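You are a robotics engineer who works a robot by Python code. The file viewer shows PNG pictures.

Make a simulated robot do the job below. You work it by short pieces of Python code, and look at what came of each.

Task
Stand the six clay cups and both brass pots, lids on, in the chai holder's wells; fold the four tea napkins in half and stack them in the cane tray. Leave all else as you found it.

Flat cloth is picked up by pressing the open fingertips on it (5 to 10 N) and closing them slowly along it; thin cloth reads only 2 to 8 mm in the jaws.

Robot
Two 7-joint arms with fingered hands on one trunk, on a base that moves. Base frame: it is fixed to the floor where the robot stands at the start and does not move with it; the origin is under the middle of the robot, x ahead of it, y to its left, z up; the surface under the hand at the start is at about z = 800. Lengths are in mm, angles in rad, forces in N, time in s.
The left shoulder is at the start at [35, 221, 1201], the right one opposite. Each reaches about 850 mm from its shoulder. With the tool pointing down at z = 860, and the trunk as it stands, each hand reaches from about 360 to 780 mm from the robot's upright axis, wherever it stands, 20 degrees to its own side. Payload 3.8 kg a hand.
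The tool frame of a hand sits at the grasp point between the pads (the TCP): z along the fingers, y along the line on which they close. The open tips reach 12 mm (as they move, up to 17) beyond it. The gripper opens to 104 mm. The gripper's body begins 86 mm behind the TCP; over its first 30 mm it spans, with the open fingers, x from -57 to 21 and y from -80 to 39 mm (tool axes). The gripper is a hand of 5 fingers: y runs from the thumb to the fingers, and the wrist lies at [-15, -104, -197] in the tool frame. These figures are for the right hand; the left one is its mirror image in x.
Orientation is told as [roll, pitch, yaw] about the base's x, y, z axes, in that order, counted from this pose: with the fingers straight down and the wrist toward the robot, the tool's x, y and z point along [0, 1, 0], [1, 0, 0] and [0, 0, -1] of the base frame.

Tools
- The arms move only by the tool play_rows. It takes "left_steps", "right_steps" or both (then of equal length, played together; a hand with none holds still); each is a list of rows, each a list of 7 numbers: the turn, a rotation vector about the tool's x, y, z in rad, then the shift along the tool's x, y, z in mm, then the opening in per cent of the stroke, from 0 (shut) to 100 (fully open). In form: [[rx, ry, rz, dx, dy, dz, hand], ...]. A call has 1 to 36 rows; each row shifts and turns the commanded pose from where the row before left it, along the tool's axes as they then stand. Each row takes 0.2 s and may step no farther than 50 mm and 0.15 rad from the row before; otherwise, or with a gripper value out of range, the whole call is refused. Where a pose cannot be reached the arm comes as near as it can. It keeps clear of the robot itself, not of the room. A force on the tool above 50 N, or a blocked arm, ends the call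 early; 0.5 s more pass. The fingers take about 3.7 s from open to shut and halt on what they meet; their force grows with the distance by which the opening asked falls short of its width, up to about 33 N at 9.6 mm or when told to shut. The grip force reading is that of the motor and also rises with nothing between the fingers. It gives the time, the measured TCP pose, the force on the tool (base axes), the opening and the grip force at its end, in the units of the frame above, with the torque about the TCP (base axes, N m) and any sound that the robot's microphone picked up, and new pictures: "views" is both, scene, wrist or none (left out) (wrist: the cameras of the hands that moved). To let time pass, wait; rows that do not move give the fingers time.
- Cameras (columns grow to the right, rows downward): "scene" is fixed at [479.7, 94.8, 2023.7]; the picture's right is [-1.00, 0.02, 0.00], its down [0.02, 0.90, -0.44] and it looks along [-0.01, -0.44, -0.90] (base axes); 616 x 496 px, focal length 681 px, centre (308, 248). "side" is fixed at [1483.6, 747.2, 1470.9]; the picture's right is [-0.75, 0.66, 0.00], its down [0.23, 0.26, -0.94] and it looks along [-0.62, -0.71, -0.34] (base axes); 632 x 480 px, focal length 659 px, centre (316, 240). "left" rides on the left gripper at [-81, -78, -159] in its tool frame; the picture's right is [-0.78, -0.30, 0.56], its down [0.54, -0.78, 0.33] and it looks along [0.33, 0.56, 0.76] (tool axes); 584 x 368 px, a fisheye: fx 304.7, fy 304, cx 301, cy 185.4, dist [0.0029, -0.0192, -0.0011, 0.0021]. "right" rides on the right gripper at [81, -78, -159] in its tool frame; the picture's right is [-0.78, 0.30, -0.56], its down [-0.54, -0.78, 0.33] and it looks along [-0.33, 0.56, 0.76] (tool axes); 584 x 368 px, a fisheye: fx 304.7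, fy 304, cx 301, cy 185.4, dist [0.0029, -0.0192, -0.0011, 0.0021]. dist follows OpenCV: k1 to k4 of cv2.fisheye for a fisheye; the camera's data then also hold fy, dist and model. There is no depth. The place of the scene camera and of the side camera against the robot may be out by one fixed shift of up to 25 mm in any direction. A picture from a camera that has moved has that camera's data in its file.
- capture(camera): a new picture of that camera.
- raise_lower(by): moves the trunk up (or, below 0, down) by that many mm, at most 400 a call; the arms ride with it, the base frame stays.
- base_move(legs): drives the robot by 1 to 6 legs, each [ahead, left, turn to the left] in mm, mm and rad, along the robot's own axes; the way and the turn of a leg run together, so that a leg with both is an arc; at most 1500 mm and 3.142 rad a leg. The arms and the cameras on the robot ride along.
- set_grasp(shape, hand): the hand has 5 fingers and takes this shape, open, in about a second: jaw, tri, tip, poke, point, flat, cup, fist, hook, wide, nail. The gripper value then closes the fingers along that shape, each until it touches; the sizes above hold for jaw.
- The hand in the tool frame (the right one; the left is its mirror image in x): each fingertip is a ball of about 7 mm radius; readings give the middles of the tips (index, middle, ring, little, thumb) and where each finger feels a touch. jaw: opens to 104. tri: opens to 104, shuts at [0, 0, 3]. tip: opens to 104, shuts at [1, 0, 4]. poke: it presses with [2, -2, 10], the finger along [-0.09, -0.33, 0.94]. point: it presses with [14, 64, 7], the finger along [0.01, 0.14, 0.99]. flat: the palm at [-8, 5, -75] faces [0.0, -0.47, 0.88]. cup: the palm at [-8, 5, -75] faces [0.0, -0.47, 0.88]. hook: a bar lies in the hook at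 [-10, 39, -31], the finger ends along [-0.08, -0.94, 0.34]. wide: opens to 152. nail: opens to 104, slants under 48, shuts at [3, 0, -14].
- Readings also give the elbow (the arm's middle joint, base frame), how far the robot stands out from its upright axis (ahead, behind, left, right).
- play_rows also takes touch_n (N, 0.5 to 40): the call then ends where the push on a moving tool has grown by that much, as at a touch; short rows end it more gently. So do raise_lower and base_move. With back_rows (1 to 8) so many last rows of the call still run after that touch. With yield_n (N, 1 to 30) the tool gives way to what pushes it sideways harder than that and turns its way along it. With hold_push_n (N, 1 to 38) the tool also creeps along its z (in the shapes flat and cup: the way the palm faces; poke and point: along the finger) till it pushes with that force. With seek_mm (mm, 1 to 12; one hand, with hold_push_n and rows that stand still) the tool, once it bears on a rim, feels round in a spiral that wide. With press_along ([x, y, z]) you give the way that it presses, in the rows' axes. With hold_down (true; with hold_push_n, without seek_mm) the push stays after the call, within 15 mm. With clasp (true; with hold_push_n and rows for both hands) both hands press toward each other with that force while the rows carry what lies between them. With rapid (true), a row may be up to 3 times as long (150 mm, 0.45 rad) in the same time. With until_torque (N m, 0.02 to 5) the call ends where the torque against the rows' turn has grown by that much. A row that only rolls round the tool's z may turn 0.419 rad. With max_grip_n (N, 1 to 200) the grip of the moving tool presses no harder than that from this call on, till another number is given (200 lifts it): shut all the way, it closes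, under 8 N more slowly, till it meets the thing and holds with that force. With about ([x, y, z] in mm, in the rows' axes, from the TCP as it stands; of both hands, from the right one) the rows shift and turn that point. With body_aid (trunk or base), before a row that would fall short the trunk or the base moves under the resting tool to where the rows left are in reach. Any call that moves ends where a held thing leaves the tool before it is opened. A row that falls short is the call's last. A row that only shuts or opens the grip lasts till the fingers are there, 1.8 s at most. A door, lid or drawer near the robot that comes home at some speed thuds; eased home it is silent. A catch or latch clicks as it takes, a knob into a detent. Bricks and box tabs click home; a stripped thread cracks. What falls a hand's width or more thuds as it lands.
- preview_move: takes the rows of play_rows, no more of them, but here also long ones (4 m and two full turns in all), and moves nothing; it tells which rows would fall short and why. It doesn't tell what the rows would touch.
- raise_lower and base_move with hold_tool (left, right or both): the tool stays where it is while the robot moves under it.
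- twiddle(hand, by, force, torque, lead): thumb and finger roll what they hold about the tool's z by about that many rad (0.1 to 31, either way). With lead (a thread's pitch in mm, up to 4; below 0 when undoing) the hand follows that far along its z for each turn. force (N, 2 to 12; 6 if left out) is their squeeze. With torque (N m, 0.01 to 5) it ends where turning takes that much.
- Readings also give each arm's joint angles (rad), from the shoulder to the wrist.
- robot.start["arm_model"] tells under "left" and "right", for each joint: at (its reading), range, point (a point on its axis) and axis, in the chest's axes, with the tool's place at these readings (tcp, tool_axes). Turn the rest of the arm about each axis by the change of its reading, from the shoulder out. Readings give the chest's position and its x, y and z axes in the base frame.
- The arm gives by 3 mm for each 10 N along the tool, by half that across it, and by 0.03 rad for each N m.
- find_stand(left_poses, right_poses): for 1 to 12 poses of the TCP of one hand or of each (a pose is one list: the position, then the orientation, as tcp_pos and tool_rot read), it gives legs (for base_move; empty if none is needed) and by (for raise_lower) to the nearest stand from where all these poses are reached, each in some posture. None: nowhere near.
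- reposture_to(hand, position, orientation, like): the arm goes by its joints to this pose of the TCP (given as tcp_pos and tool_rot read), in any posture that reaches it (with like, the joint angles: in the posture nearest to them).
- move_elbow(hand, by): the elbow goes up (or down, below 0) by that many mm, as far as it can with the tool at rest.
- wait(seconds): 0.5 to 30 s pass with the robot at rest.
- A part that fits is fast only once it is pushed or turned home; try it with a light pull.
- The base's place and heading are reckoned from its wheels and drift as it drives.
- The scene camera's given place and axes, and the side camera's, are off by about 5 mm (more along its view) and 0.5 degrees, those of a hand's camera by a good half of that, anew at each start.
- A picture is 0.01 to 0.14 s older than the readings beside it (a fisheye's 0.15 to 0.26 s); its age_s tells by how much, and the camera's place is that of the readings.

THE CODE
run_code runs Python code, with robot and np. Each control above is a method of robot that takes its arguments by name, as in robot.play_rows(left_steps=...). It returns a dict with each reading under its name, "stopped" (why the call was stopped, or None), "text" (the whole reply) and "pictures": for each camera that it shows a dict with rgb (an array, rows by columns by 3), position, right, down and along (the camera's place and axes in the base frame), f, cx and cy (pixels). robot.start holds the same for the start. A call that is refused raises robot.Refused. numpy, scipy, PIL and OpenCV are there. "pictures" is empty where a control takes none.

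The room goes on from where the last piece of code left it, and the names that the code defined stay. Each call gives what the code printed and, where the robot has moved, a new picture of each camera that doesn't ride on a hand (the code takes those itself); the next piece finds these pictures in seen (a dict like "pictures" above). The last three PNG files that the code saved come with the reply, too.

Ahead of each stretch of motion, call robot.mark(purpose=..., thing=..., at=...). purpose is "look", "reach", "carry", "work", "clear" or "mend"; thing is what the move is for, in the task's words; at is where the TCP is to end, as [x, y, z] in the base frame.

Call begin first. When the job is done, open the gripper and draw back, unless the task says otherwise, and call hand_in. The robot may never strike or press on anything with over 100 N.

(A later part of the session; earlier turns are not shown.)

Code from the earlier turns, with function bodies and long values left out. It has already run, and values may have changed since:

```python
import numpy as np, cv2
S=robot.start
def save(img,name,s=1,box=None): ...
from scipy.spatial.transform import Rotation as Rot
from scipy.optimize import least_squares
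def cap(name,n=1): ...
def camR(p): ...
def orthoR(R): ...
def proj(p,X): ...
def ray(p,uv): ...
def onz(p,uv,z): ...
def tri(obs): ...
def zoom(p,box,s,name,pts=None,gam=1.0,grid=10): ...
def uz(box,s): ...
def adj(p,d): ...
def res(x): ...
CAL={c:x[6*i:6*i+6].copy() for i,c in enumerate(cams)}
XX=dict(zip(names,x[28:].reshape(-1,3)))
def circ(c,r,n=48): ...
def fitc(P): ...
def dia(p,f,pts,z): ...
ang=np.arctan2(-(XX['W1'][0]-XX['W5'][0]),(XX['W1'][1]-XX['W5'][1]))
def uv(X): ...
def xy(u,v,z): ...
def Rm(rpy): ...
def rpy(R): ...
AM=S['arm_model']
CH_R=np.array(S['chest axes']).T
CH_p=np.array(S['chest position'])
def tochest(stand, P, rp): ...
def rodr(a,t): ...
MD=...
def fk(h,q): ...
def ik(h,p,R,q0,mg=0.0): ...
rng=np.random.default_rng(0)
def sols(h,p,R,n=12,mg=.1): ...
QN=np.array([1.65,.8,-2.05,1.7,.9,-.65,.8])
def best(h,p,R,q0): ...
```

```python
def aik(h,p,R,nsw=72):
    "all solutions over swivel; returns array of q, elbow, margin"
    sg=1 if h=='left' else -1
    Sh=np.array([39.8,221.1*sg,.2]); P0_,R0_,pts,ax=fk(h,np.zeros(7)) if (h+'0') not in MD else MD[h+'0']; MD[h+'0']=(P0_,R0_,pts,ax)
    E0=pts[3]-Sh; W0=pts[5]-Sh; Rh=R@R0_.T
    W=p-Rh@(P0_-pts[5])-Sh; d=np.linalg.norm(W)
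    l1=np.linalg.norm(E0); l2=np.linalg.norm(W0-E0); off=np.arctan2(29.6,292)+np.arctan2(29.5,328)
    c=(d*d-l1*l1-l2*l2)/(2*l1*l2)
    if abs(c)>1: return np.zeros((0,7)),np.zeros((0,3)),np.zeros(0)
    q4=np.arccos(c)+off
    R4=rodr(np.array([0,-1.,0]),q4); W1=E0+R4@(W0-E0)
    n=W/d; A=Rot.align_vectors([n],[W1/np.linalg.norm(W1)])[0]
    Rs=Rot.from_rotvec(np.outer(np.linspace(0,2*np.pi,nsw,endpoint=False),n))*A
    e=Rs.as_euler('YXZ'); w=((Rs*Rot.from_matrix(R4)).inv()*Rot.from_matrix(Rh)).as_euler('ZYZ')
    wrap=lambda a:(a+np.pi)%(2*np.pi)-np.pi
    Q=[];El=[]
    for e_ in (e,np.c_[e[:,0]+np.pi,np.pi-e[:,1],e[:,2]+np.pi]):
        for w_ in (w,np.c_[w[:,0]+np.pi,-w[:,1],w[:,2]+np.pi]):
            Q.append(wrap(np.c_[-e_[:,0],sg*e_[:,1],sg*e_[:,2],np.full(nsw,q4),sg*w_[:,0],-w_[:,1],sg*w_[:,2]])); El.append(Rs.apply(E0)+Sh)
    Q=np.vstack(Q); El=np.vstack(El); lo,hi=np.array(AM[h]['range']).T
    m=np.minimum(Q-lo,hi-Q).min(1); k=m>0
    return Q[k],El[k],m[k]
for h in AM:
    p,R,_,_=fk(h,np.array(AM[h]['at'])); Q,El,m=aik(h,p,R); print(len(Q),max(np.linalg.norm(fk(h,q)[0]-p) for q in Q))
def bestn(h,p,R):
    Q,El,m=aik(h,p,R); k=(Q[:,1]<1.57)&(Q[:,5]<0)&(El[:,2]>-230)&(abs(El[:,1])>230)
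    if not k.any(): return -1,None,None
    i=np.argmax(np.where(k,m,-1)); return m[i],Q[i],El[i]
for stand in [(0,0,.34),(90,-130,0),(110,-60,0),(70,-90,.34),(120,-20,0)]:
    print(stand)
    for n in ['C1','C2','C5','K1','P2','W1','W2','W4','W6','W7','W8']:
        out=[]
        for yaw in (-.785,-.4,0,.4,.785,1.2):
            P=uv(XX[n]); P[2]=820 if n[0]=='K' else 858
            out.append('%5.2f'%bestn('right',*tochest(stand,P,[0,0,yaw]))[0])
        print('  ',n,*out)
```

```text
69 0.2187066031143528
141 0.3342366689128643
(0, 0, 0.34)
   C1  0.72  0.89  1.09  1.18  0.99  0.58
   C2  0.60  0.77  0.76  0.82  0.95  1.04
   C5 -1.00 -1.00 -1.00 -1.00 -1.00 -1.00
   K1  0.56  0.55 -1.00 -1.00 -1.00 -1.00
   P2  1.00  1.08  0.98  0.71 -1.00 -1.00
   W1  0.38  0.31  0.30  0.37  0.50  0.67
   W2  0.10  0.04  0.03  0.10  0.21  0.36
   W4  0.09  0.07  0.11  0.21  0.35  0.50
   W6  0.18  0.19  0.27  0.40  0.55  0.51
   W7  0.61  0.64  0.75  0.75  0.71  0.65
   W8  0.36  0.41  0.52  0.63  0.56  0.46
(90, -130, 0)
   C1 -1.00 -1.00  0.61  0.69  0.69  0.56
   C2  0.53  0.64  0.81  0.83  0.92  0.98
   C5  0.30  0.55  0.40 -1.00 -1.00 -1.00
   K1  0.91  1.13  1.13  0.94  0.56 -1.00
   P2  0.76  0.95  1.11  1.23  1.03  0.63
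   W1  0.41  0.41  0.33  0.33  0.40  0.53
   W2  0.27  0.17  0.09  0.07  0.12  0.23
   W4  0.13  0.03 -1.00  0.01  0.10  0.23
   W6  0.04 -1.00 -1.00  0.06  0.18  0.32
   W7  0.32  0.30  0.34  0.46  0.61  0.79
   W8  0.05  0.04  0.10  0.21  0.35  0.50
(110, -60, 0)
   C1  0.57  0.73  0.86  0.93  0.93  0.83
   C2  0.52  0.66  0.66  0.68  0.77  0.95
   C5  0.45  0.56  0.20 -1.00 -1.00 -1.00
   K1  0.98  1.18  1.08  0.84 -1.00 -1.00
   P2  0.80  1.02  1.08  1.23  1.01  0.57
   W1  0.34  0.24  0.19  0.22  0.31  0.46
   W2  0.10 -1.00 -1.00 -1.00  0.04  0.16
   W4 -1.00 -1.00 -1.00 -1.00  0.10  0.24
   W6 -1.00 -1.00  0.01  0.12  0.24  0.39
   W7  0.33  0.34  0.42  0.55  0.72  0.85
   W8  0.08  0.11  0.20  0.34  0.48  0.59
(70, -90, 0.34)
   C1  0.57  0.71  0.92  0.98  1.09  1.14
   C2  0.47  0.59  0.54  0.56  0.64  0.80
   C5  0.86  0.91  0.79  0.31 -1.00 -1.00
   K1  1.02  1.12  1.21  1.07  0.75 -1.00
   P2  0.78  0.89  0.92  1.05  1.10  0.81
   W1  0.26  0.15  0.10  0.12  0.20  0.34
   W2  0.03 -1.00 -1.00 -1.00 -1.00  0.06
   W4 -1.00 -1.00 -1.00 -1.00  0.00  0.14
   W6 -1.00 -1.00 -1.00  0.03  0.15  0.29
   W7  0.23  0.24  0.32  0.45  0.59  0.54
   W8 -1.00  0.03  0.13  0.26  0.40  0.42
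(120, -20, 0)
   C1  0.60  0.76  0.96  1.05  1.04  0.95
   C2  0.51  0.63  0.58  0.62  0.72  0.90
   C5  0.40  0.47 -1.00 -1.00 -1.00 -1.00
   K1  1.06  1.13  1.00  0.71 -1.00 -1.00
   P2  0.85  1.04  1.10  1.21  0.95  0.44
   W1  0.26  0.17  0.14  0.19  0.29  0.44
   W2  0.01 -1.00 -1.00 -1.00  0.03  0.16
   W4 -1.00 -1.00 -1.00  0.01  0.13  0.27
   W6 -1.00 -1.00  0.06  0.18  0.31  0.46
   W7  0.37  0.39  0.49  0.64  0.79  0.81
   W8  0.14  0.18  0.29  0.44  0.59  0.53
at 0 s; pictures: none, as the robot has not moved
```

```python
ST=dict(S)
def upd(r):
    for k,v in r.items():
        if k not in('pictures',): ST[k]=v
    return r
def pose(h): return np.array(ST[h+'_tcp_pos'],float),Rm(ST[h+'_tool_rot'])
def chest(p,R):
    Rc=np.array(ST['chest axes']).T; return Rc.T@(np.array(p)-ST['chest position']),Rc.T@R
def unchest(p): return np.array(ST['chest axes']).T@p+ST['chest position']
def show(r,hs=('right',)):
    print('t',r.get('clock'),'stopped:',r.get('stopped'))
    for h in hs: print(' ',h,r[h+'_tcp_pos'],r[h+'_tool_rot'],'F',r[h+'_ft_force'],'T',r[h+'_ft_torque'],'w',r[h+'_gripper_width'],'g',r[h+'_finger_force'],'q',np.round(r[h+'_joint angles'],2),'el',r[h+'_elbow'])
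    ex={k:v for k,v in r.items() if k not in S and k not in('pictures',)}
    if ex: print('  ',ex)
YW=ang+np.pi/4
pt=np.array([*XX['C1'][:2],950.]); Rt=Rm([0,0,YW])
m,qt,el=bestn('right',*chest(pt,Rt)); print(m,qt,unchest(el))
Q,El,mm=aik('right',*chest(pt,Rt))
for q,e,m_ in zip(Q,El,mm):
    if q[1]<1.57 and q[5]<0 and e[1]<-230: print(q.round(2),unchest(e).round(0),round(m_,2))
q0=np.array(ST['right_joint angles'])
for s in np.linspace(0,1,9):
    P,R,pts,_=fk('right',q0+(qt-q0)*s); print(unchest(P).round(0),rpy(np.array(ST['chest axes']).T@R).round(2),unchest(pts[3]).round(0))
robot.mark(purpose='reach',thing='first clay cup',at=[*XX['C1'][:2],855])
r=upd(robot.set_grasp(shape='tri',hand='right')); print(r['text'])
```

```text
1.1099632908637176 [ 1.479  0.965 -1.446  1.145  1.695 -0.89  -0.348] [ 223.295 -444.496 1170.282]
[ 0.9   0.4   0.06  1.14  0.63 -1.48 -0.61] [ 251. -336. 1038.] 0.53
[ 0.91  0.35  0.13  1.14  0.56 -1.5  -0.65] [ 255. -325. 1035.] 0.51
[ 0.91  0.3   0.2   1.14  0.49 -1.52 -0.69] [ 259. -313. 1034.] 0.48
[ 0.93  0.25  0.27  1.14  0.42 -1.54 -0.73] [ 263. -302. 1034.] 0.46
[ 0.94  0.2   0.34  1.14  0.34 -1.56 -0.77] [ 268. -290. 1035.] 0.45
[ 0.96  0.16  0.41  1.14  0.27 -1.57 -0.81] [ 272. -279. 1037.] 0.43
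[ 0.98  0.11  0.48  1.14  0.19 -1.58 -0.86] [ 277. -268. 1041.] 0.42
[ 1.01  0.07  0.55  1.14  0.12 -1.59 -0.9 ] [ 281. -257. 1045.] 0.42
[ 1.03  0.03  0.62  1.14  0.04 -1.59 -0.95] [ 286. -246. 1050.] 0.41
[ 1.06 -0.01  0.69  1.14 -0.04 -1.59 -0.99] [ 290. -236. 1056.] 0.39
[ 2.04 -0.02  2.44  1.14 -1.61 -0.94 -1.6 ] [ 315. -234. 1288.] 0.13
[ 2.07  0.02  2.51  1.14 -1.69 -0.89 -1.59] [ 312. -244. 1295.] 0.06
[ 2.06  0.81 -2.48  1.14  2.5  -0.58 -0.61] [ 242. -420. 1263.] 0.08
[ 2.01  0.85 -2.37  1.14  2.37 -0.61 -0.55] [ 239. -426. 1252.] 0.19
[ 1.95  0.88 -2.26  1.14  2.26 -0.65 -0.5 ] [ 236. -432. 1242.] 0.31
[ 1.89  0.91 -2.14  1.14  2.15 -0.68 -0.46] [ 233. -436. 1231.] 0.43
[ 1.82  0.93 -2.01  1.14  2.05 -0.72 -0.42] [ 230. -440. 1219.] 0.56
[ 1.74  0.95 -1.87  1.14  1.95 -0.76 -0.39] [ 228. -443. 1207.] 0.69
[ 1.65  0.96 -1.73  1.14  1.86 -0.8  -0.37] [ 226. -444. 1195.] 0.83
[ 1.57  0.97 -1.59  1.14  1.78 -0.85 -0.36] [ 224. -445. 1183.] 0.98
[ 1.48  0.97 -1.45  1.14  1.69 -0.89 -0.35] [ 223. -444. 1170.] 1.11
[ 1.39  0.96 -1.3   1.14  1.62 -0.93 -0.34] [ 223. -443. 1158.] 1.07
[ 1.31  0.94 -1.17  1.14  1.54 -0.98 -0.34] [ 222. -441. 1146.] 1.03
[ 1.24  0.92 -1.04  1.14  1.47 -1.02 -0.35] [ 222. -437. 1134.] 0.98
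[ 1.17  0.89 -0.91  1.14  1.4  -1.07 -0.35] [ 223. -433. 1122.] 0.94
[ 1.11  0.86 -0.8   1.14  1.33 -1.11 -0.36] [ 223. -428. 1111.] 0.9
[ 1.06  0.82 -0.69  1.14  1.26 -1.15 -0.38] [ 225. -422. 1100.] 0.85
[ 1.02  0.78 -0.59  1.14  1.19 -1.2  -0.39] [ 226. -415. 1090.] 0.81
[ 0.99  0.74 -0.49  1.14  1.12 -1.24 -0.41] [ 228. -407. 1081.] 0.77
[ 0.96  0.69 -0.4   1.14  1.05 -1.28 -0.43] [ 231. -398. 1072.] 0.73
[ 0.94  0.64 -0.31  1.14  0.98 -1.32 -0.46] [ 233. -389. 1064.] 0.69
[ 0.92  0.6  -0.23  1.14  0.92 -1.35 -0.49] [ 236. -380. 1057.] 0.66
[ 0.91  0.55 -0.15  1.14  0.85 -1.39 -0.52] [ 239. -369. 1050.] 0.62
[ 0.9   0.5  -0.08  1.14  0.78 -1.42 -0.55] [ 243. -359. 1045.] 0.59
[ 0.9   0.45 -0.01  1.14  0.71 -1.45 -0.58] [ 247. -348. 1041.] 0.56
[ 416. -450.  966.] [-0.    0.01  0.  ] [ 118. -397. 1421.]
[ 430. -532.  990.] [-0.05 -0.14 -0.14] [  68. -441. 1392.]
[ 430. -590.  986.] [-0.05 -0.2  -0.26] [  33. -476. 1346.]
[ 434. -616.  957.] [-0.02 -0.19 -0.33] [  21. -500. 1290.]
[ 454. -607.  919.] [ 0.02 -0.14 -0.32] [  32. -513. 1234.]
[ 493. -567.  890.] [ 0.06 -0.08 -0.22] [  65. -513. 1188.]
[ 543. -505.  883.] [ 0.08 -0.04 -0.05] [ 114. -501. 1160.]
[ 595. -432.  903.] [ 0.07 -0.01  0.18] [ 170. -478. 1154.]
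[ 638. -358.  950.] [-0.   -0.    0.44] [ 223. -444. 1170.]
clock: 0.9
left_tcp_pos: [431.7, -4.2, 990.4]
left_tool_rot: [-0.003, -0.003, 0.0]
left_ft_force: [0.0, 0.1, -0.1]
left_ft_torque: [-0.01, 0.0, 0.0]
left_gripper_width: 103.8
left_finger_force: 0.0
left_shape: jaw
left_fingertips: [[-5.6, 57.5, 3.2], [10.8, 59.0, 3.9], [27.4, 59.5, -0.6], [43.5, 57.0, -18.8], [0.0, -58.9, 2.1]]
left_joint angles: [0.613, 0.038, -0.721, 2.108, -0.056, -1.988, 0.698]
left_elbow: [201.0, 212.9, 959.0]
right_tcp_pos: [416.0, -450.1, 966.0]
right_tool_rot: [-0.002, 0.005, 0.002]
right_ft_force: [0.0, -0.2, 0.0]
right_ft_torque: [0.02, 0.0, 0.01]
right_gripper_width: 102.2
right_finger_force: 0.1
right_shape: tri
right_fingertips: [[7.7, 57.6, 2.6], [-9.7, 58.5, 3.5], [-25.1, -8.6, -50.5], [-36.5, -10.3, -54.5], [0.3, -59.1, 2.7]]
right_joint angles: [-0.166, 2.553, -0.585, 2.061, 1.152, 0.154, 1.196]
right_elbow: [118.1, -397.0, 1421.1]
trunk travel left (down, up): [-276.0, 181.0]
robot x, y, heading: [0.2, 3.8, 0.001]
stands out: [510.0, 320.0, 300.0, 510.0]
chest position: [-4.3, -0.2, 1203.9]
chest axes: [[0.9962, 0.0, -0.0873], [0.0, 1.0, 0.0001], [0.0873, -0.0001, 0.9962]]
at 1 s; pictures: scene, side
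```

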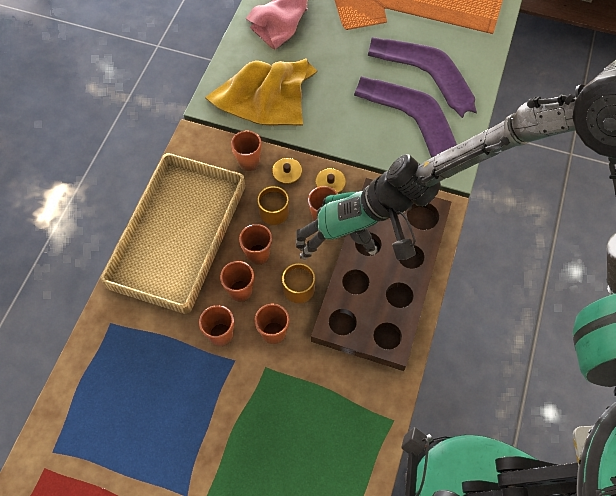

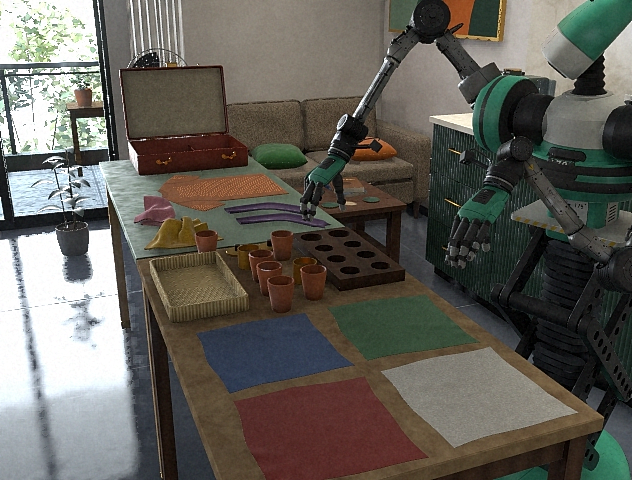

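```python
def rows_from(p0,R0_,poses,g):
    "poses: list of (p,R); g: list of openings"
    rows=[]; p,R=np.array(p0,float),R0_
    for (pn,Rn),gg in zip(poses,g):
        rows.append([*Rot.from_matrix(R.T@Rn).as_rotvec(),*(R.T@(np.array(pn)-p)),float(np.clip(gg,0,100))]); p,R=np.array(pn,float),Rn
    return [[float(x) for x in r] for r in rows]
def smooth_path(pts,rad):
    pts=[np.array(p,float) for p in pts]; out=[pts[0]]
    for i in range(1,len(pts)-1):
        a,b,c=pts[i-1],pts[i],pts[i+1]; la,lc=np.linalg.norm(b-a),np.linalg.norm(c-b)
        if la<1e-6 or lc<1e-6: continue
        ra=min(rad,la*(.5 if i>1 else .9)); rc=min(rad,lc*(.5 if i<len(pts)-2 else .9))
        s,e=b+(a-b)/la*ra,b+(c-b)/lc*rc
        for t in np.linspace(0,1,12): out.append((1-t)**2*s+2*t*(1-t)*b+t*t*e)
    out.append(pts[-1]); out=np.array(out); L=np.r_[0,np.cumsum(np.linalg.norm(np.diff(out,axis=0),axis=1))]
    return out,L
def ease(n,k=3):
    v=np.minimum(np.minimum(np.arange(1,n+1),np.arange(n,0,-1))/k,1.); return np.cumsum(v)/v.sum()
def plan(p0,Ra,pts,Rb=None,step=35,rad=35,rspan=(0,1),n=None,k=3,rstep=.13):
    Rb=Ra if Rb is None else Rb
    P,L=smooth_path([p0]+list(pts),rad); rv=Rot.from_matrix(Ra.T@Rb).as_rotvec(); th=np.linalg.norm(rv)
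    def mk(n):
        s=ease(n,k); f=np.clip((s-rspan[0])/(rspan[1]-rspan[0]),0,1); return s,f
    if n is None:
        n=1
        while True:
            s,f=mk(n)
            if np.diff(np.r_[0,s]).max()*L[-1]<=step and np.diff(np.r_[0,f]).max()*th<=rstep: break
            n+=1
    s,f=mk(n)
    return [(np.array([np.interp(a*L[-1],L,P[:,j]) for j in range(3)]),Ra@Rot.from_rotvec(rv*b).as_matrix()) for a,b in zip(s,f)]
p,R=pose('right')
ps=plan(p,R,[[*XX['C1'][:2],930]],Rt)
r=robot.preview_move(right_steps=rows_from(p,R,ps,[80]*len(ps))); print(len(ps),r)
```

```text
9 {'stopped': None, 'text': 'every row is in reach\nright fingertips at the last pose, as now bent (base frame): [[687.0, -325.0, 927.0], [695.0, -340.0, 926.0], [642.0, -384.0, 980.0], [645.0, -394.0, 985.0], [585.0, -383.0, 928.0]]', 'every row is in reach': '', 'right fingertips at the last pose, as now bent (base frame)': [[687.0, -325.0, 927.0], [695.0, -340.0, 926.0], [642.0, -384.0, 980.0], [645.0, -394.0, 985.0], [585.0, -383.0, 928.0]], 'pictures': {}}
at 1 s; pictures: scene, side
```

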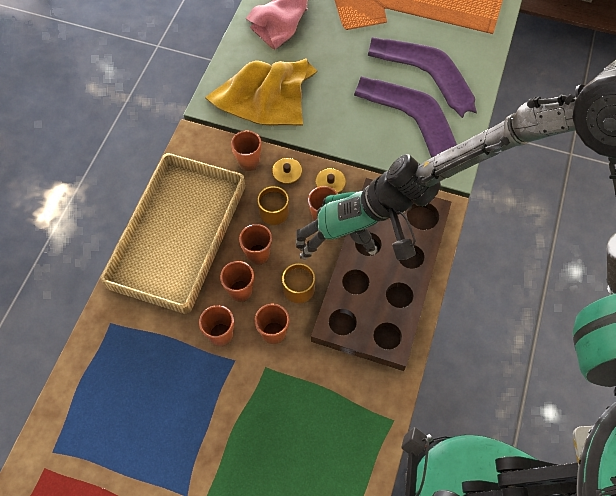

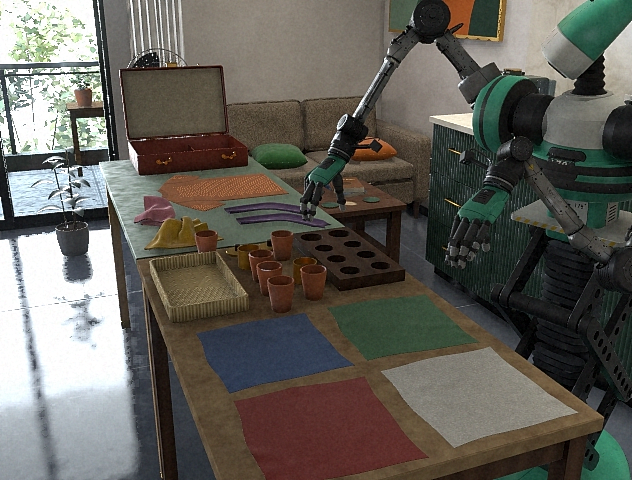

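```python
Q,El,mm=aik('right',*chest([*XX['C1'][:2],855],Rt)); k=Q[:,1]>1.57; print('flipped family margin',mm[k].max() if k.any() else None)
pt=[*XX['C1'][:2],955.]
robot.mark(purpose='reach',thing='first clay cup',at=[*XX['C1'][:2],855])
try:
    r=upd(robot.reposture_to(hand='right',position=[float(a) for a in pt],orientation=[0,0,float(YW)],like=[1.65,.96,-1.73,1.14,1.86,-.8,-.37])); show(r)
except robot.Refused as e: print(e)
H=cap('right',4); zoom(H,(0,0,584,368),2,'a.png',proj(adj(H,np.zeros(6)),np.vstack([circ(XX[n],30,24) for n in ['C1','C2','C3','C4']])),gam=.7)
```

```text
flipped family margin None
t 4.6 stopped: None
  right [639.3, -357.9, 954.7] [0.001, 0.0, 0.445] F [0.5, 0.0, -0.3] T [0.01, 0.05, 0.01] w 102.0 g 0.0 q [ 1.6   0.97 -1.63  1.14  1.8  -0.84 -0.36] el [225.0, -445.0, 1189.0]
at 5 s; pictures: scene, side, a.png
```

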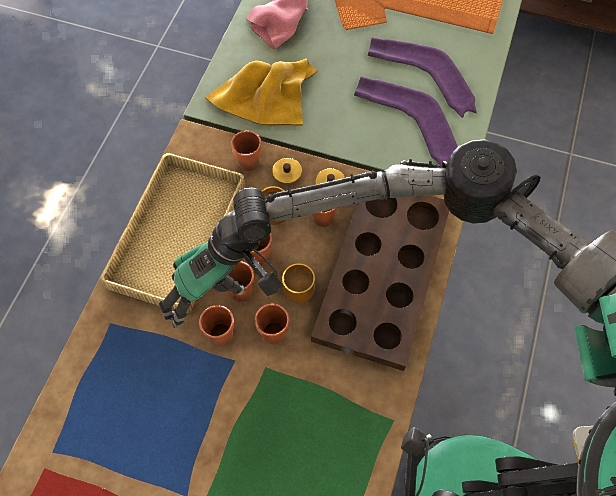

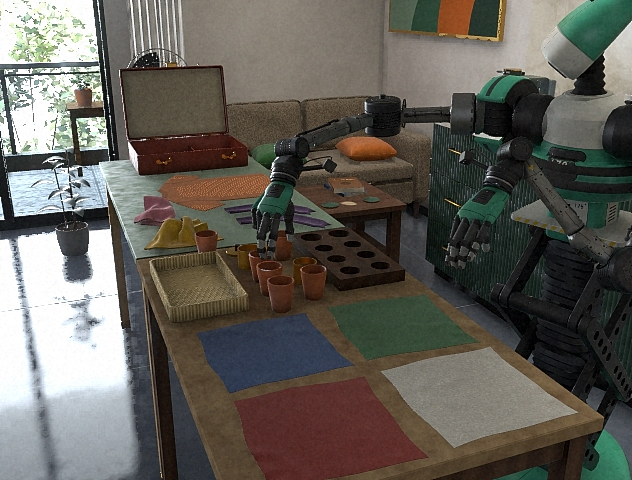

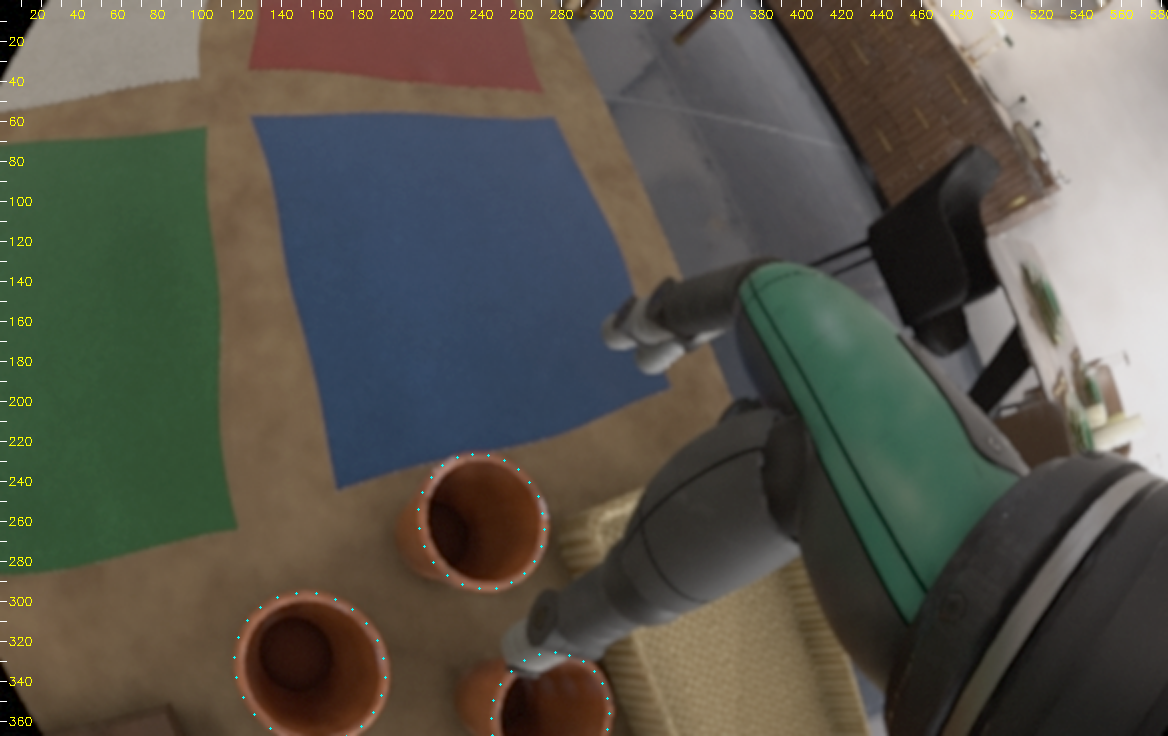

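```python
from scipy.ndimage import map_coordinates, gaussian_filter
def fixed(name,n=6): return adj(cap(name,n),CAL[name])
def edges(p,c,r,n=60,w=3.,feat=None,sign=0,arc=None):
    "edge points near projected circle. feat: rgb->scalar; sign: +1 feature rises outward"
    img=p['rgb'].astype(float); F=gaussian_filter(feat(img) if feat else img.mean(2),.6)
    a=np.linspace(0,2*np.pi,n,endpoint=False)
    if arc is not None: a=np.linspace(arc[0],arc[1],n)
    cc=lambda a,r:np.c_[c[0]+r*np.cos(a),c[1]+r*np.sin(a),np.full(len(a),c[2])]
    q=proj(p,cc(a,r)); t=proj(p,cc(a+.01,r))-q; nr=np.c_[t[:,1],-t[:,0]]; nr/=np.linalg.norm(nr,axis=1)[:,None]
    nr*=np.sign(((proj(p,cc(a,r+1))-q)*nr).sum(1))[:,None]
    s=np.arange(-w,w+.01,.1); out=[]
    for qi,ni in zip(q,nr):
        P=qi+s[:,None]*ni
        if P.min()<1 or P[:,0].max()>F.shape[1]-2 or P[:,1].max()>F.shape[0]-2: continue
        f=lambda P:map_coordinates(F,[P[:,1],P[:,0]],order=1)
        g=f(P+.7*ni)-f(P-.7*ni); g=g*sign if sign else abs(g); g=np.convolve(g,np.ones(7)/7,'same')
        i=g.argmax()
        if 3<i<len(s)-4: out.append([*P[i],g[i]])
    return np.array(out)
def fitcirc(p,c,r,free_r=True,w=3.,it=2,**kw):
    c=np.array(c,float)
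    for k in range(it):
        E=edges(p,c,r,w=w if k==0 else min(w,2.),**kw); E=E[E[:,2]>.3*np.median(E[:,2])]
        P=onz(p,E[:,:2],c[2])
        f=lambda x:np.hypot(P[:,0]-x[0],P[:,1]-x[1])-(x[2] if free_r else r)
        s=least_squares(f,[c[0],c[1],r],loss='cauchy',f_scale=.4); c[:2]=s.x[:2]
        if free_r: r=s.x[2]
    return c,r,float(np.median(abs(s.fun))),len(E)
A=fixed('scene',8); B=fixed('side',8)
lg=lambda im:np.log(im.mean(2)+25)
WW={}
for i in range(1,9):
    n='W%d'%i; r0=25.7 if i<7 else 31.3; c=[*XX[n][:2],830]
    a=fitcirc(A,c,r0,sign=1); b=fitcirc(B,c,r0,sign=1,w=2); WW[n]=a[0]
    print(n,a[0].round(1),round(2*a[1],1),round(a[2],2),'|',b[0].round(1),round(2*b[1],1),round(b[2],2),uv(a[0]).round(1))
tp,tR=pose('right'); tips=tp+np.array(ST['right_fingertips'])@tR.T
zoom(H,(230,120,400,350),5,'a.png',proj(H,tips),gam=.7)
zoom(A,(290,170,470,380),5,'b.png',proj(A,np.vstack([circ(WW[n],25.7 if n<'W7' else 31.3,16) for n in WW])),gam=.5)
```

```text
W1 [ 411.  -367.4  830. ] 51.4 0.19 | [ 411.4 -367.4  830. ] 49.5 0.56 [ 510.1 -209.1  830. ]
W2 [ 329.8 -338.6  830. ] 51.2 0.19 | [ 329.7 -338.7  830. ] 49.8 0.54 [ 424. -209.  830.]
W3 [ 382.6 -447.4  830. ] 51.1 0.19 | [ 382.5 -447.5  830. ] 49.7 0.47 [ 510. -294.  830.]
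W4 [ 301.5 -418.7  830. ] 51.4 0.19 | [ 301.3 -418.6  830. ] 50.1 0.58 [ 424. -294.  830.]
W5 [ 354.2 -527.5  830. ] 51.3 0.2 | [ 354.3 -527.4  830. ] 49.8 0.55 [ 510.1 -379.   830. ]
W6 [ 273.  -498.7  830. ] 51.3 0.21 | [ 273.1 -499.   830. ] 49.4 0.58 [ 423.8 -378.9  830. ]
W7 [ 322.4 -616.9  830. ] 63.8 0.18 | [ 323.1 -615.9  830. ] 61.4 0.77 [ 509.9 -473.8  830. ]
W8 [ 241.3 -588.4  830. ] 63.9 0.14 | [ 240.9 -588.1  830. ] 62.0 0.61 [ 423.9 -474.   830. ]
at 5 s; pictures: a.png, b.png
```

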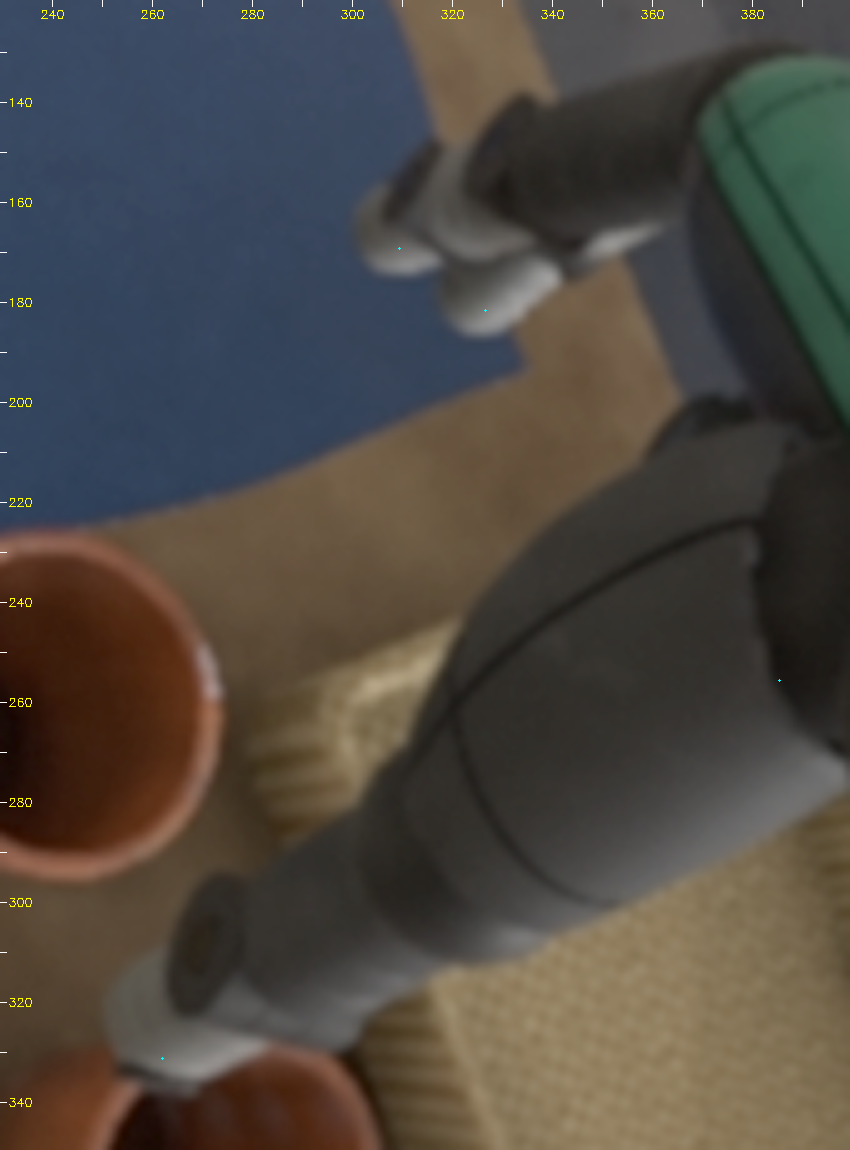

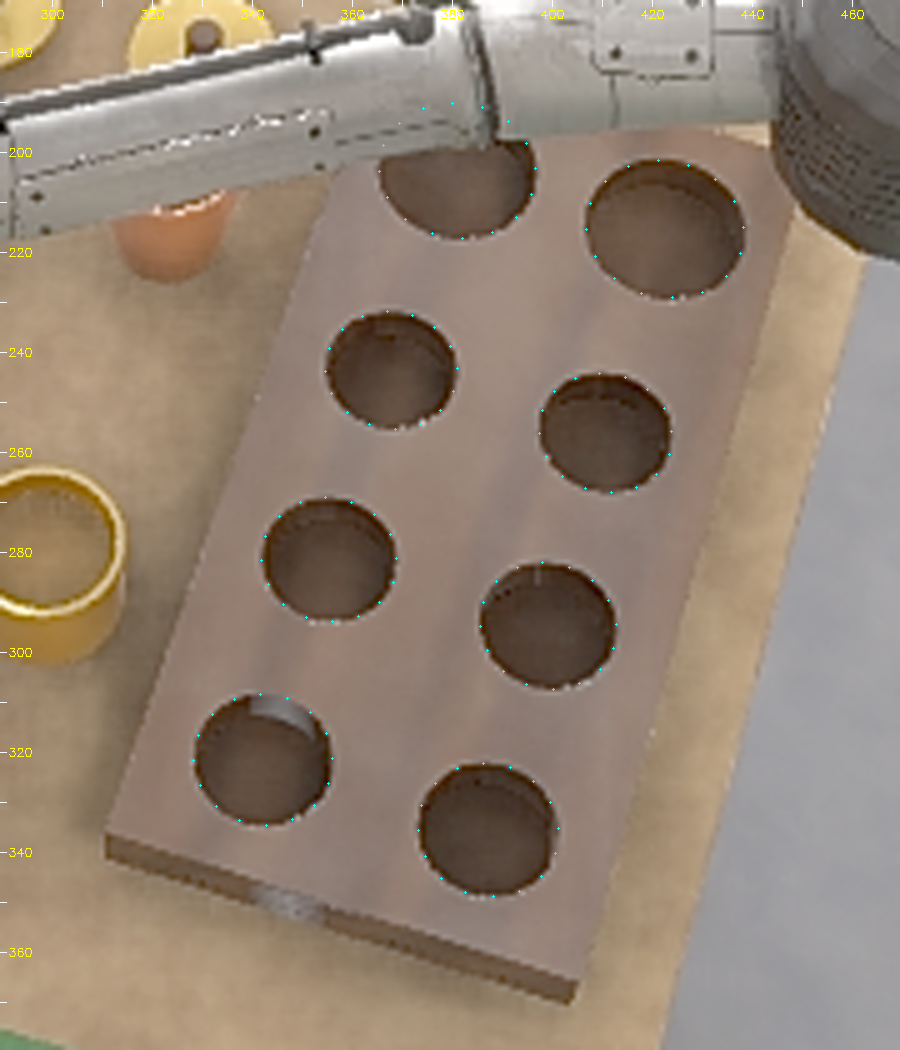

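```python
for i,(u_,v_) in enumerate([(510,-209),(424,-209),(510,-294),(424,-294),(510,-379),(424,-379),(510,-474),(424,-474)]): WW['W%d'%(i+1)]=xy(u_,v_,830)
MO={'right':np.array([.4,2.1]),'left':np.array([0.,0.])}
def hand(h,n=4):
    p=cap(h,n); p['position']=p['position']+MO[h][0]*p['right']+MO[h][1]*p['down']; return p
H=hand('right')
red=lambda im:-(im[...,0]-im[...,1])/(im.sum(2)+30)*100
for n in ['C1','C2']:
    for f,sg in ((red,1),(None,0)):
        c,r_,e,k=fitcirc(H,[*XX[n][:2],869],30,feat=f,sign=sg,w=4); print(n,c.round(1),round(2*r_,1),round(e,2),k,(c-XX[n]).round(1))
h2=uz((0,0),2)
for n,q in {'bA':(669,385),'bB':(337,490),'bC':(251,116),'bD':(555,118),'gA':(238,528),'gD':(207,127),'rB':(248,69),'rA':(543,92),'wA':(199,78)}.items(): print(n,(onz(H,[h2(*q)],799)[0]-XX[n]).round(1))
zoom(H,(100,200,330,368),5,'a.png',proj(H,np.vstack([circ([*XX[n][:2],869],30,24) for n in ['C1','C2','C3']])),gam=.7)
```

```text
C1 [ 638.5 -356.8  869. ] 58.3 0.55 39 [ 0.2  1.  -0.3]
C1 [ 641.1 -359.   869. ] 59.7 0.33 41 [ 2.9 -1.2 -0.3]
C2 [ 538.5 -360.2  869. ] 60.3 0.26 34 [-0.7 -1.2 -1.5]
C2 [ 539.7 -361.   869. ] 58.6 0.27 35 [ 0.4 -1.9 -1.5]
bA [-3.2  0.8  0.1]
bB [-1.2 -3.1  0.5]
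bC [-3.1 -7.2  0.8]
bD [-5.6 -6.1  0.5]
gA [-0.6 -3.4  0.3]
gD [-2.2 -7.6  0.3]
rB [-2.3 -6.6  0.4]
rA [-6.8 -3.4  0.5]
wA [-3.  -7.5  0.1]
at 5 s; pictures: a.png
```

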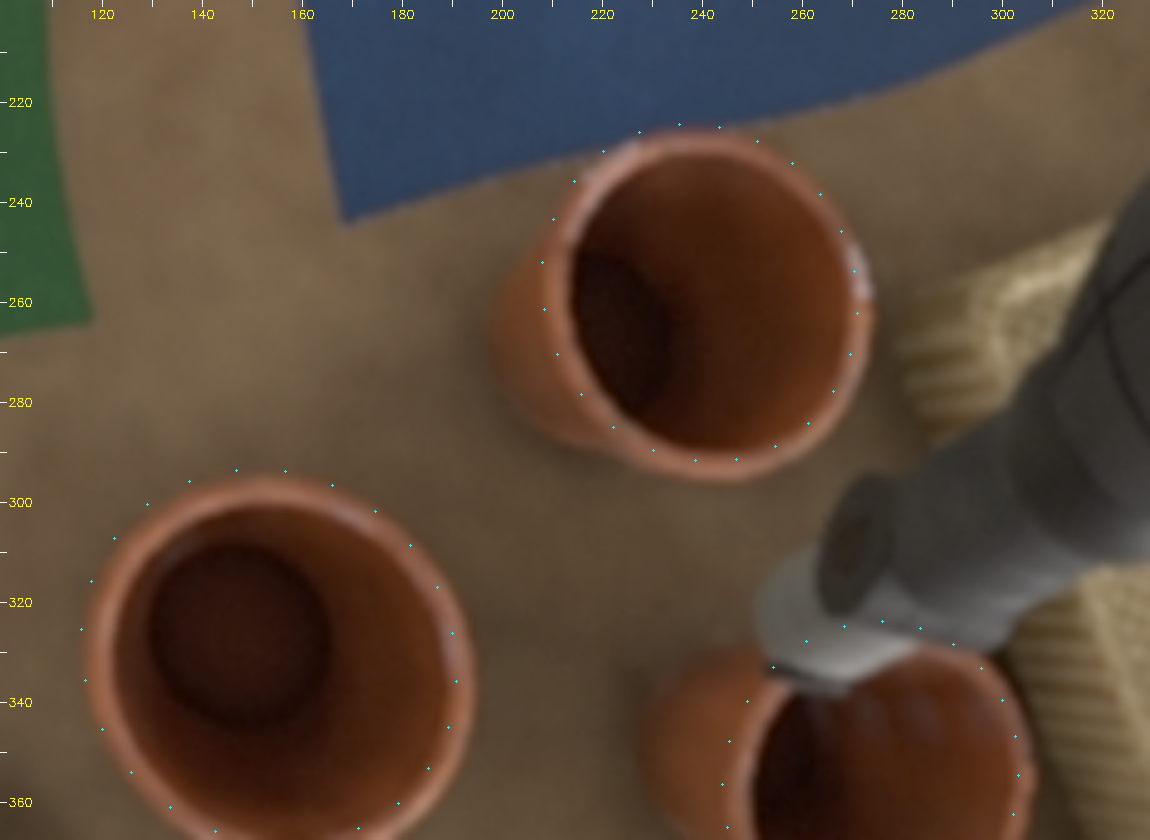

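```python
def go(h,pts,Rb=None,g=None,g0=None,tail=(),pre=False,step=35,rad=35,rspan=(0,1),k=3,**kw):
    p,R=pose(h); ps=plan(p,R,pts,Rb,step=step,rad=rad,rspan=rspan,k=k)
    gs=[g]*len(ps) if g0 is None else list(np.linspace(g0,g,len(ps)+1)[1:])
    rows=rows_from(p,R,ps,gs)+[[0,0,0,0,0,0,float(t)] for t in tail]
    if pre: return robot.preview_move(**{h+'_steps':rows})['text']
    r=upd(robot.play_rows(**{h+'_steps':rows},**kw)); show(r,(h,)); return r
def grip(h,g,n=1,**kw):
    r=upd(robot.play_rows(**{h+'_steps':[[0,0,0,0,0,0,float(g)]]*n},**kw)); show(r,(h,)); print('   tips',r[h+'_fingertips']); return r
tg=np.array([*(XX['C1'][:2]+[.5,-2.0]),855])
robot.mark(purpose='reach',thing='first clay cup',at=tg.tolist())
r=go('right',[tg],Rt,g=78,step=25)
H=hand('right'); c,r_,e,k=fitcirc(H,[*XX['C1'][:2],870],26.3,sign=1,w=5); tp,tR=pose('right'); print('cup in tool',(tR.T@(c-tp)).round(1),2*r_,e,k)
zoom(H,(150,120,450,368),4,'a.png',proj(H,circ(c,r_,24)),gam=.7)
```

```text
t 6.2 stopped: None
  right [638.3, -359.9, 855.3] [0.001, -0.002, 0.445] F [0.3, -0.2, -0.2] T [0.03, 0.03, 0.02] w 80.2 g 0.0 q [ 1.39  0.89 -1.58  1.01  1.85 -0.69 -0.49] el [234.1, -429.0, 1145.0]
   {"right joints allow a turn about the tool's z of": [0.175, -0.524]}
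cup in tool [  2.7  -3.4 -14.7] 51.96497833749668 0.05503440754832312 43
at 6 s; pictures: scene, side, a.png
```

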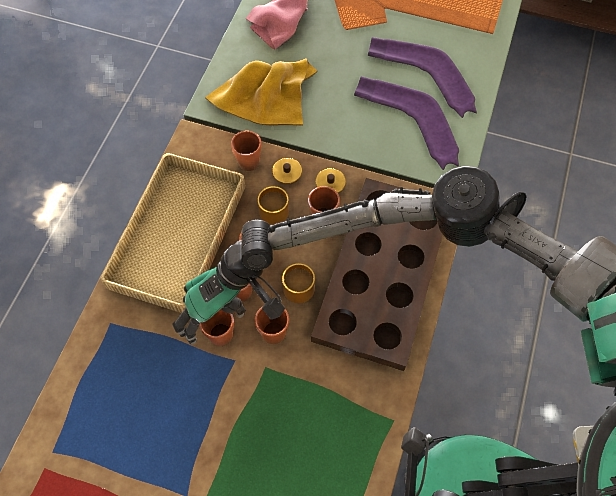

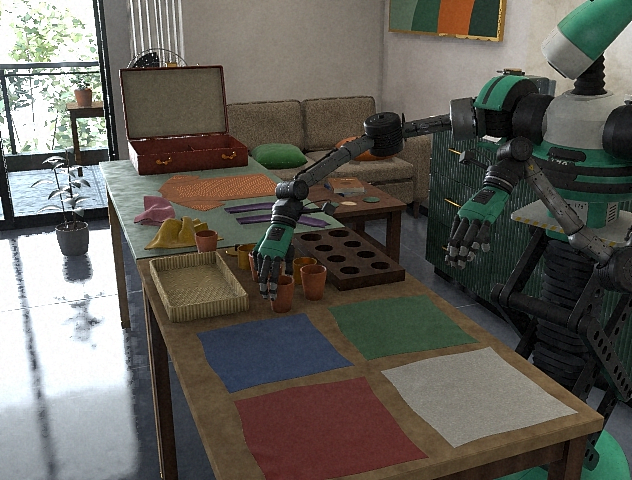

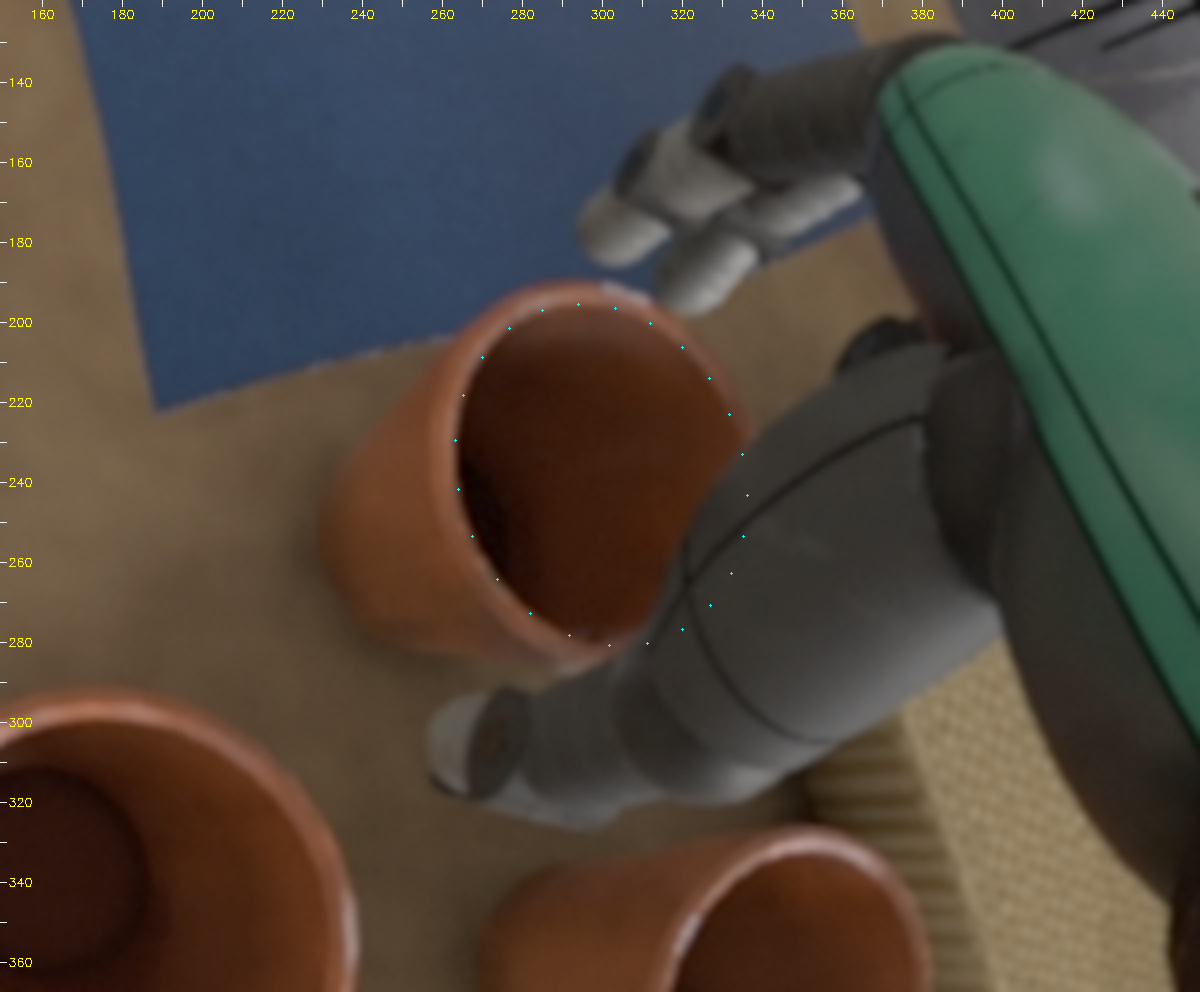

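```python
r=grip('right',0,max_grip_n=10); print(r['text'].split('right_tcp_pos')[1][:900])
H=hand('right'); tp,tR=pose('right')
for z in (870,867,864):
    c,r_,e,k=fitcirc(H,[*XX['C1'][:2],z],26.3,sign=1,w=5); print(z,'cup in tool',(tR.T@(c-tp)).round(1),2*r_,e,k)
zoom(H,(150,120,450,368),4,'a.png',np.vstack([proj(H,circ(c,r_,24)),proj(H,tp+np.array(ST['right_fingertips'])@tR.T)]),gam=.7)
```

```text
t 8.5 stopped: None
  right [638.1, -360.0, 855.1] [0.001, 0.0, 0.445] F [0.3, -0.3, 0.1] T [0.02, 0.04, 0.02] w 47.2 g 10.1 q [ 1.39  0.89 -1.58  1.01  1.84 -0.69 -0.49] el [234.1, -429.0, 1145.0]
   {'left_mean force': [-0.1, -0.19, -0.07], 'right_mean force': [0.27, -0.29, 0.14], 'right_touch': [[7.7, 23.7, 3.2], [-6.4, 22.9, 2.9], None, None, [1.3, -29.9, 1.7]], "right joints allow a turn about the tool's z of": [0.175, -0.524]}
   tips [[9.0, 28.4, 4.9], [-9.4, 27.6, 4.0], [-23.8, -8.4, -61.1], [-36.7, -7.7, -65.9], [0.0, -35.1, 3.1]]
: [638.1, -360.0, 855.1]
right_tool_rot: [0.001, 0.0, 0.445]
right_ft_force: [0.3, -0.3, 0.1]
right_mean force: [0.27, -0.29, 0.14]
right_ft_torque: [0.02, 0.04, 0.02]
right_gripper_width: 47.2
right_finger_force: 10.1
right_shape: tri
right_fingertips: [[9.0, 28.4, 4.9], [-9.4, 27.6, 4.0], [-23.8, -8.4, -61.1], [-36.7, -7.7, -65.9], [0.0, -35.1, 3.1]]
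right_touch: [[7.7, 23.7, 3.2], [-6.4, 22.9, 2.9], -, -, [1.3, -29.9, 1.7]]
right_joint angles: [1.386, 0.89, -1.585, 1.014, 1.845, -0.689, -0.49]
right_elbow: [234.1, -429.0, 1145.0]
right joints allow a turn about the tool's z of: [0.175, -0.524]
trunk travel left (down, up): [-276.0, 181.0]
robot x, y, heading: [0.2, 3.8, 0.001]
stands out: [700.0, 320.0, 300.0, 480.0]
chest position: [-4.2, -0.3, 1204.1]
chest axes: [[0.9962, 0.0, -0.0874], [0.0, 1.0, 0.0002], [0.0874, -0.0001, 0.9962]]
870 cup in tool [  2.1  -0.2 -14.9] 53.43221057019962 0.042736780091196636 41
867 cup in tool [  0.5   1.5 -11.9] 54.504462763748265 0.04951067975089174 41
864 cup in tool [-1.1  3.1 -8.9] 55.622150391454106 0.04908641543475767 41
at 8 s; pictures: scene, side, a.png
```

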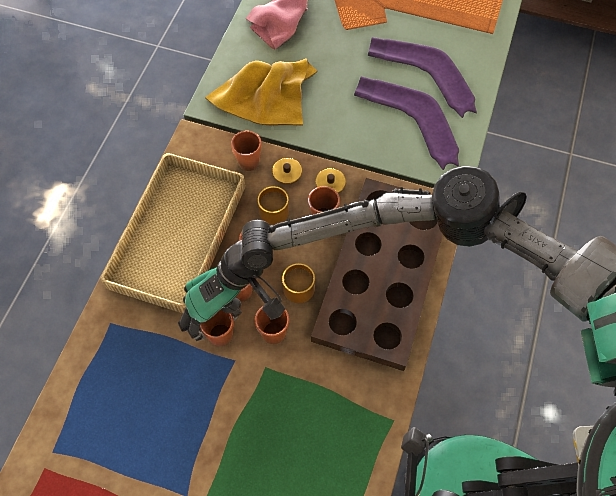

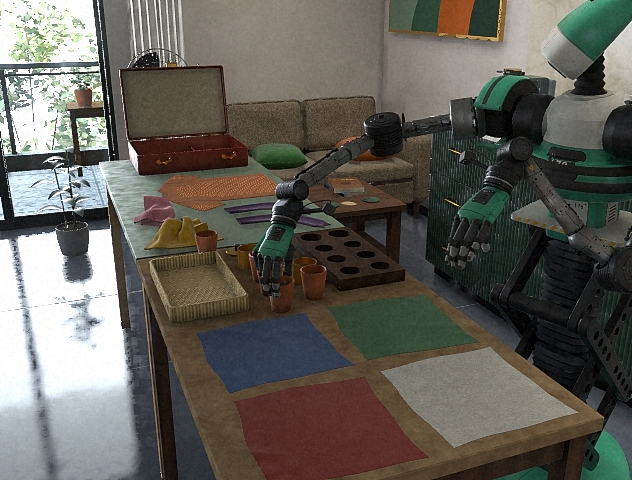

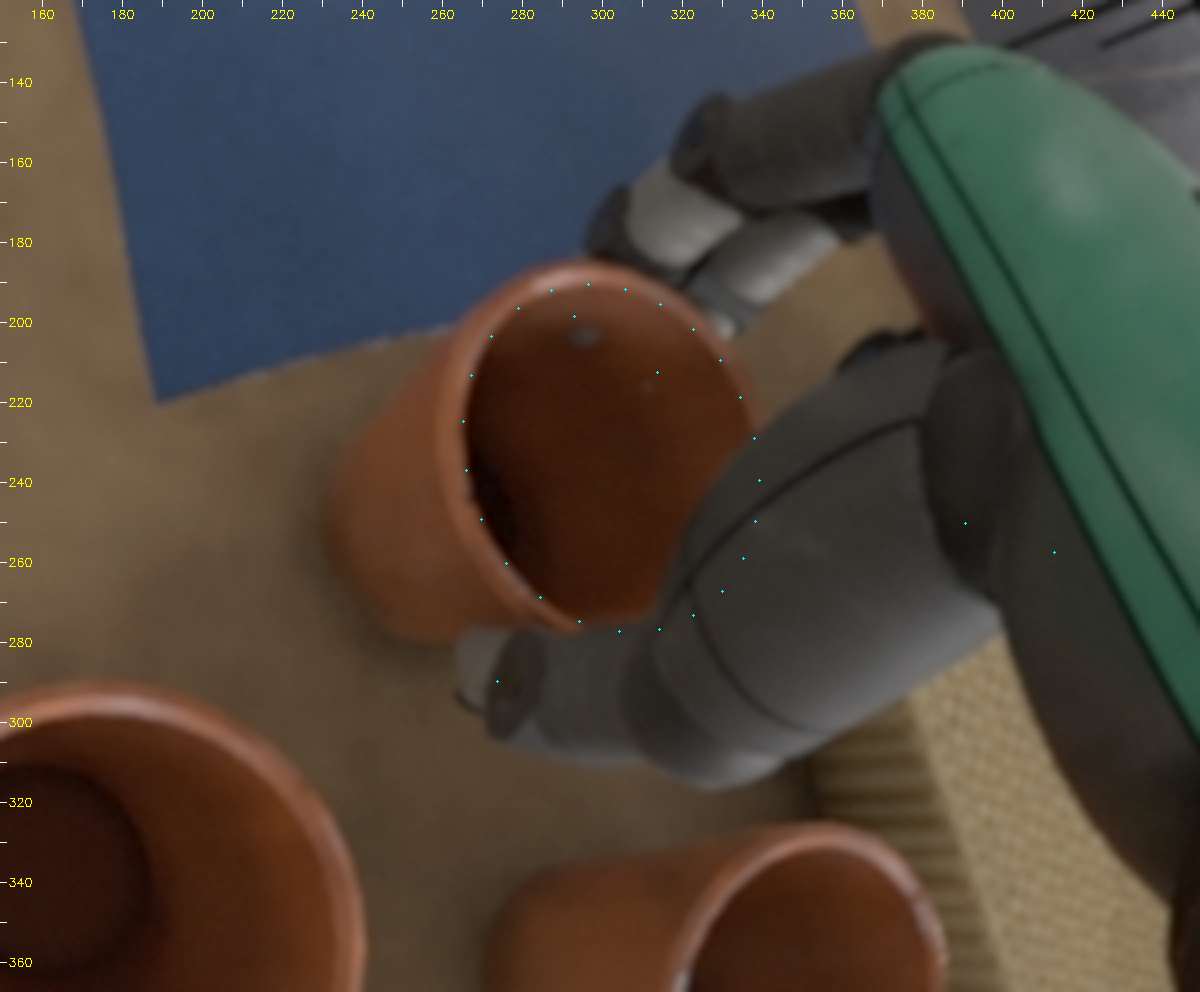

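```python
def carry(h,dest,zt,Rb=None,g=0,step=35,rad=30,**kw):
    p,R=pose(h); dest=np.array(dest,float)
    return go(h,[[p[0],p[1],zt],[dest[0],dest[1],zt],dest],Rb,g=g,step=step,rad=rad,rspan=(.15,.9),**kw)
d=np.array([*WW['W2'][:2],897])
print(carry('right',d,950,Rt,pre=True)[:200])
robot.mark(purpose='carry',thing='first clay cup',at=[*WW['W2'][:2],862])
r=carry('right',d,950,Rt)
H=hand('right'); A=fixed('scene'); B=fixed('side'); tp,tR=pose('right')
zoom(H,(100,120,450,368),3,'a.png',np.vstack([proj(H,circ(WW[n],25.6,24)) for n in WW]),gam=.6)
zoom(A,(320,250,470,380),6,'b.png',proj(A,np.vstack([circ(tp+[0,0,15],30,24),circ(WW['W2'],25.6,24)])),gam=.6)
zoom(B,(330,200,430,300),8,'c.png',proj(B,np.vstack([circ(tp+[0,0,15],30,24),circ(tp-[0,0,55],22,24),circ(WW['W2'],25.6,24)])),gam=.6)
```

```text
every row is in reach
right fingertips at the last pose, as now bent (base frame): [[352.0, -318.0, 893.0], [359.0, -335.0, 893.0], [333.0, -364.0, 958.0], [338.0, -374.0, 963.0], [298.0, -354.0, 894.
t 12.0 stopped: None
  right [329.2, -338.9, 896.5] [-0.002, 0.005, 0.443] F [0.1, -0.1, -1.2] T [0.01, 0.02, 0.0] w 47.0 g 10.1 q [ 1.51  1.96 -1.84  2.37  1.32 -0.61 -0.01] el [-49.9, -501.9, 1205.1]
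   {'right_touch': [[8.3, 24.1, 3.3], [-7.0, 23.2, 3.0], None, None, [1.2, -29.7, 2.4]], "right joints allow a turn about the tool's z of": [0.524, -3.316]}
at 12 s; pictures: scene, side, a.png, b.png, c.png
```

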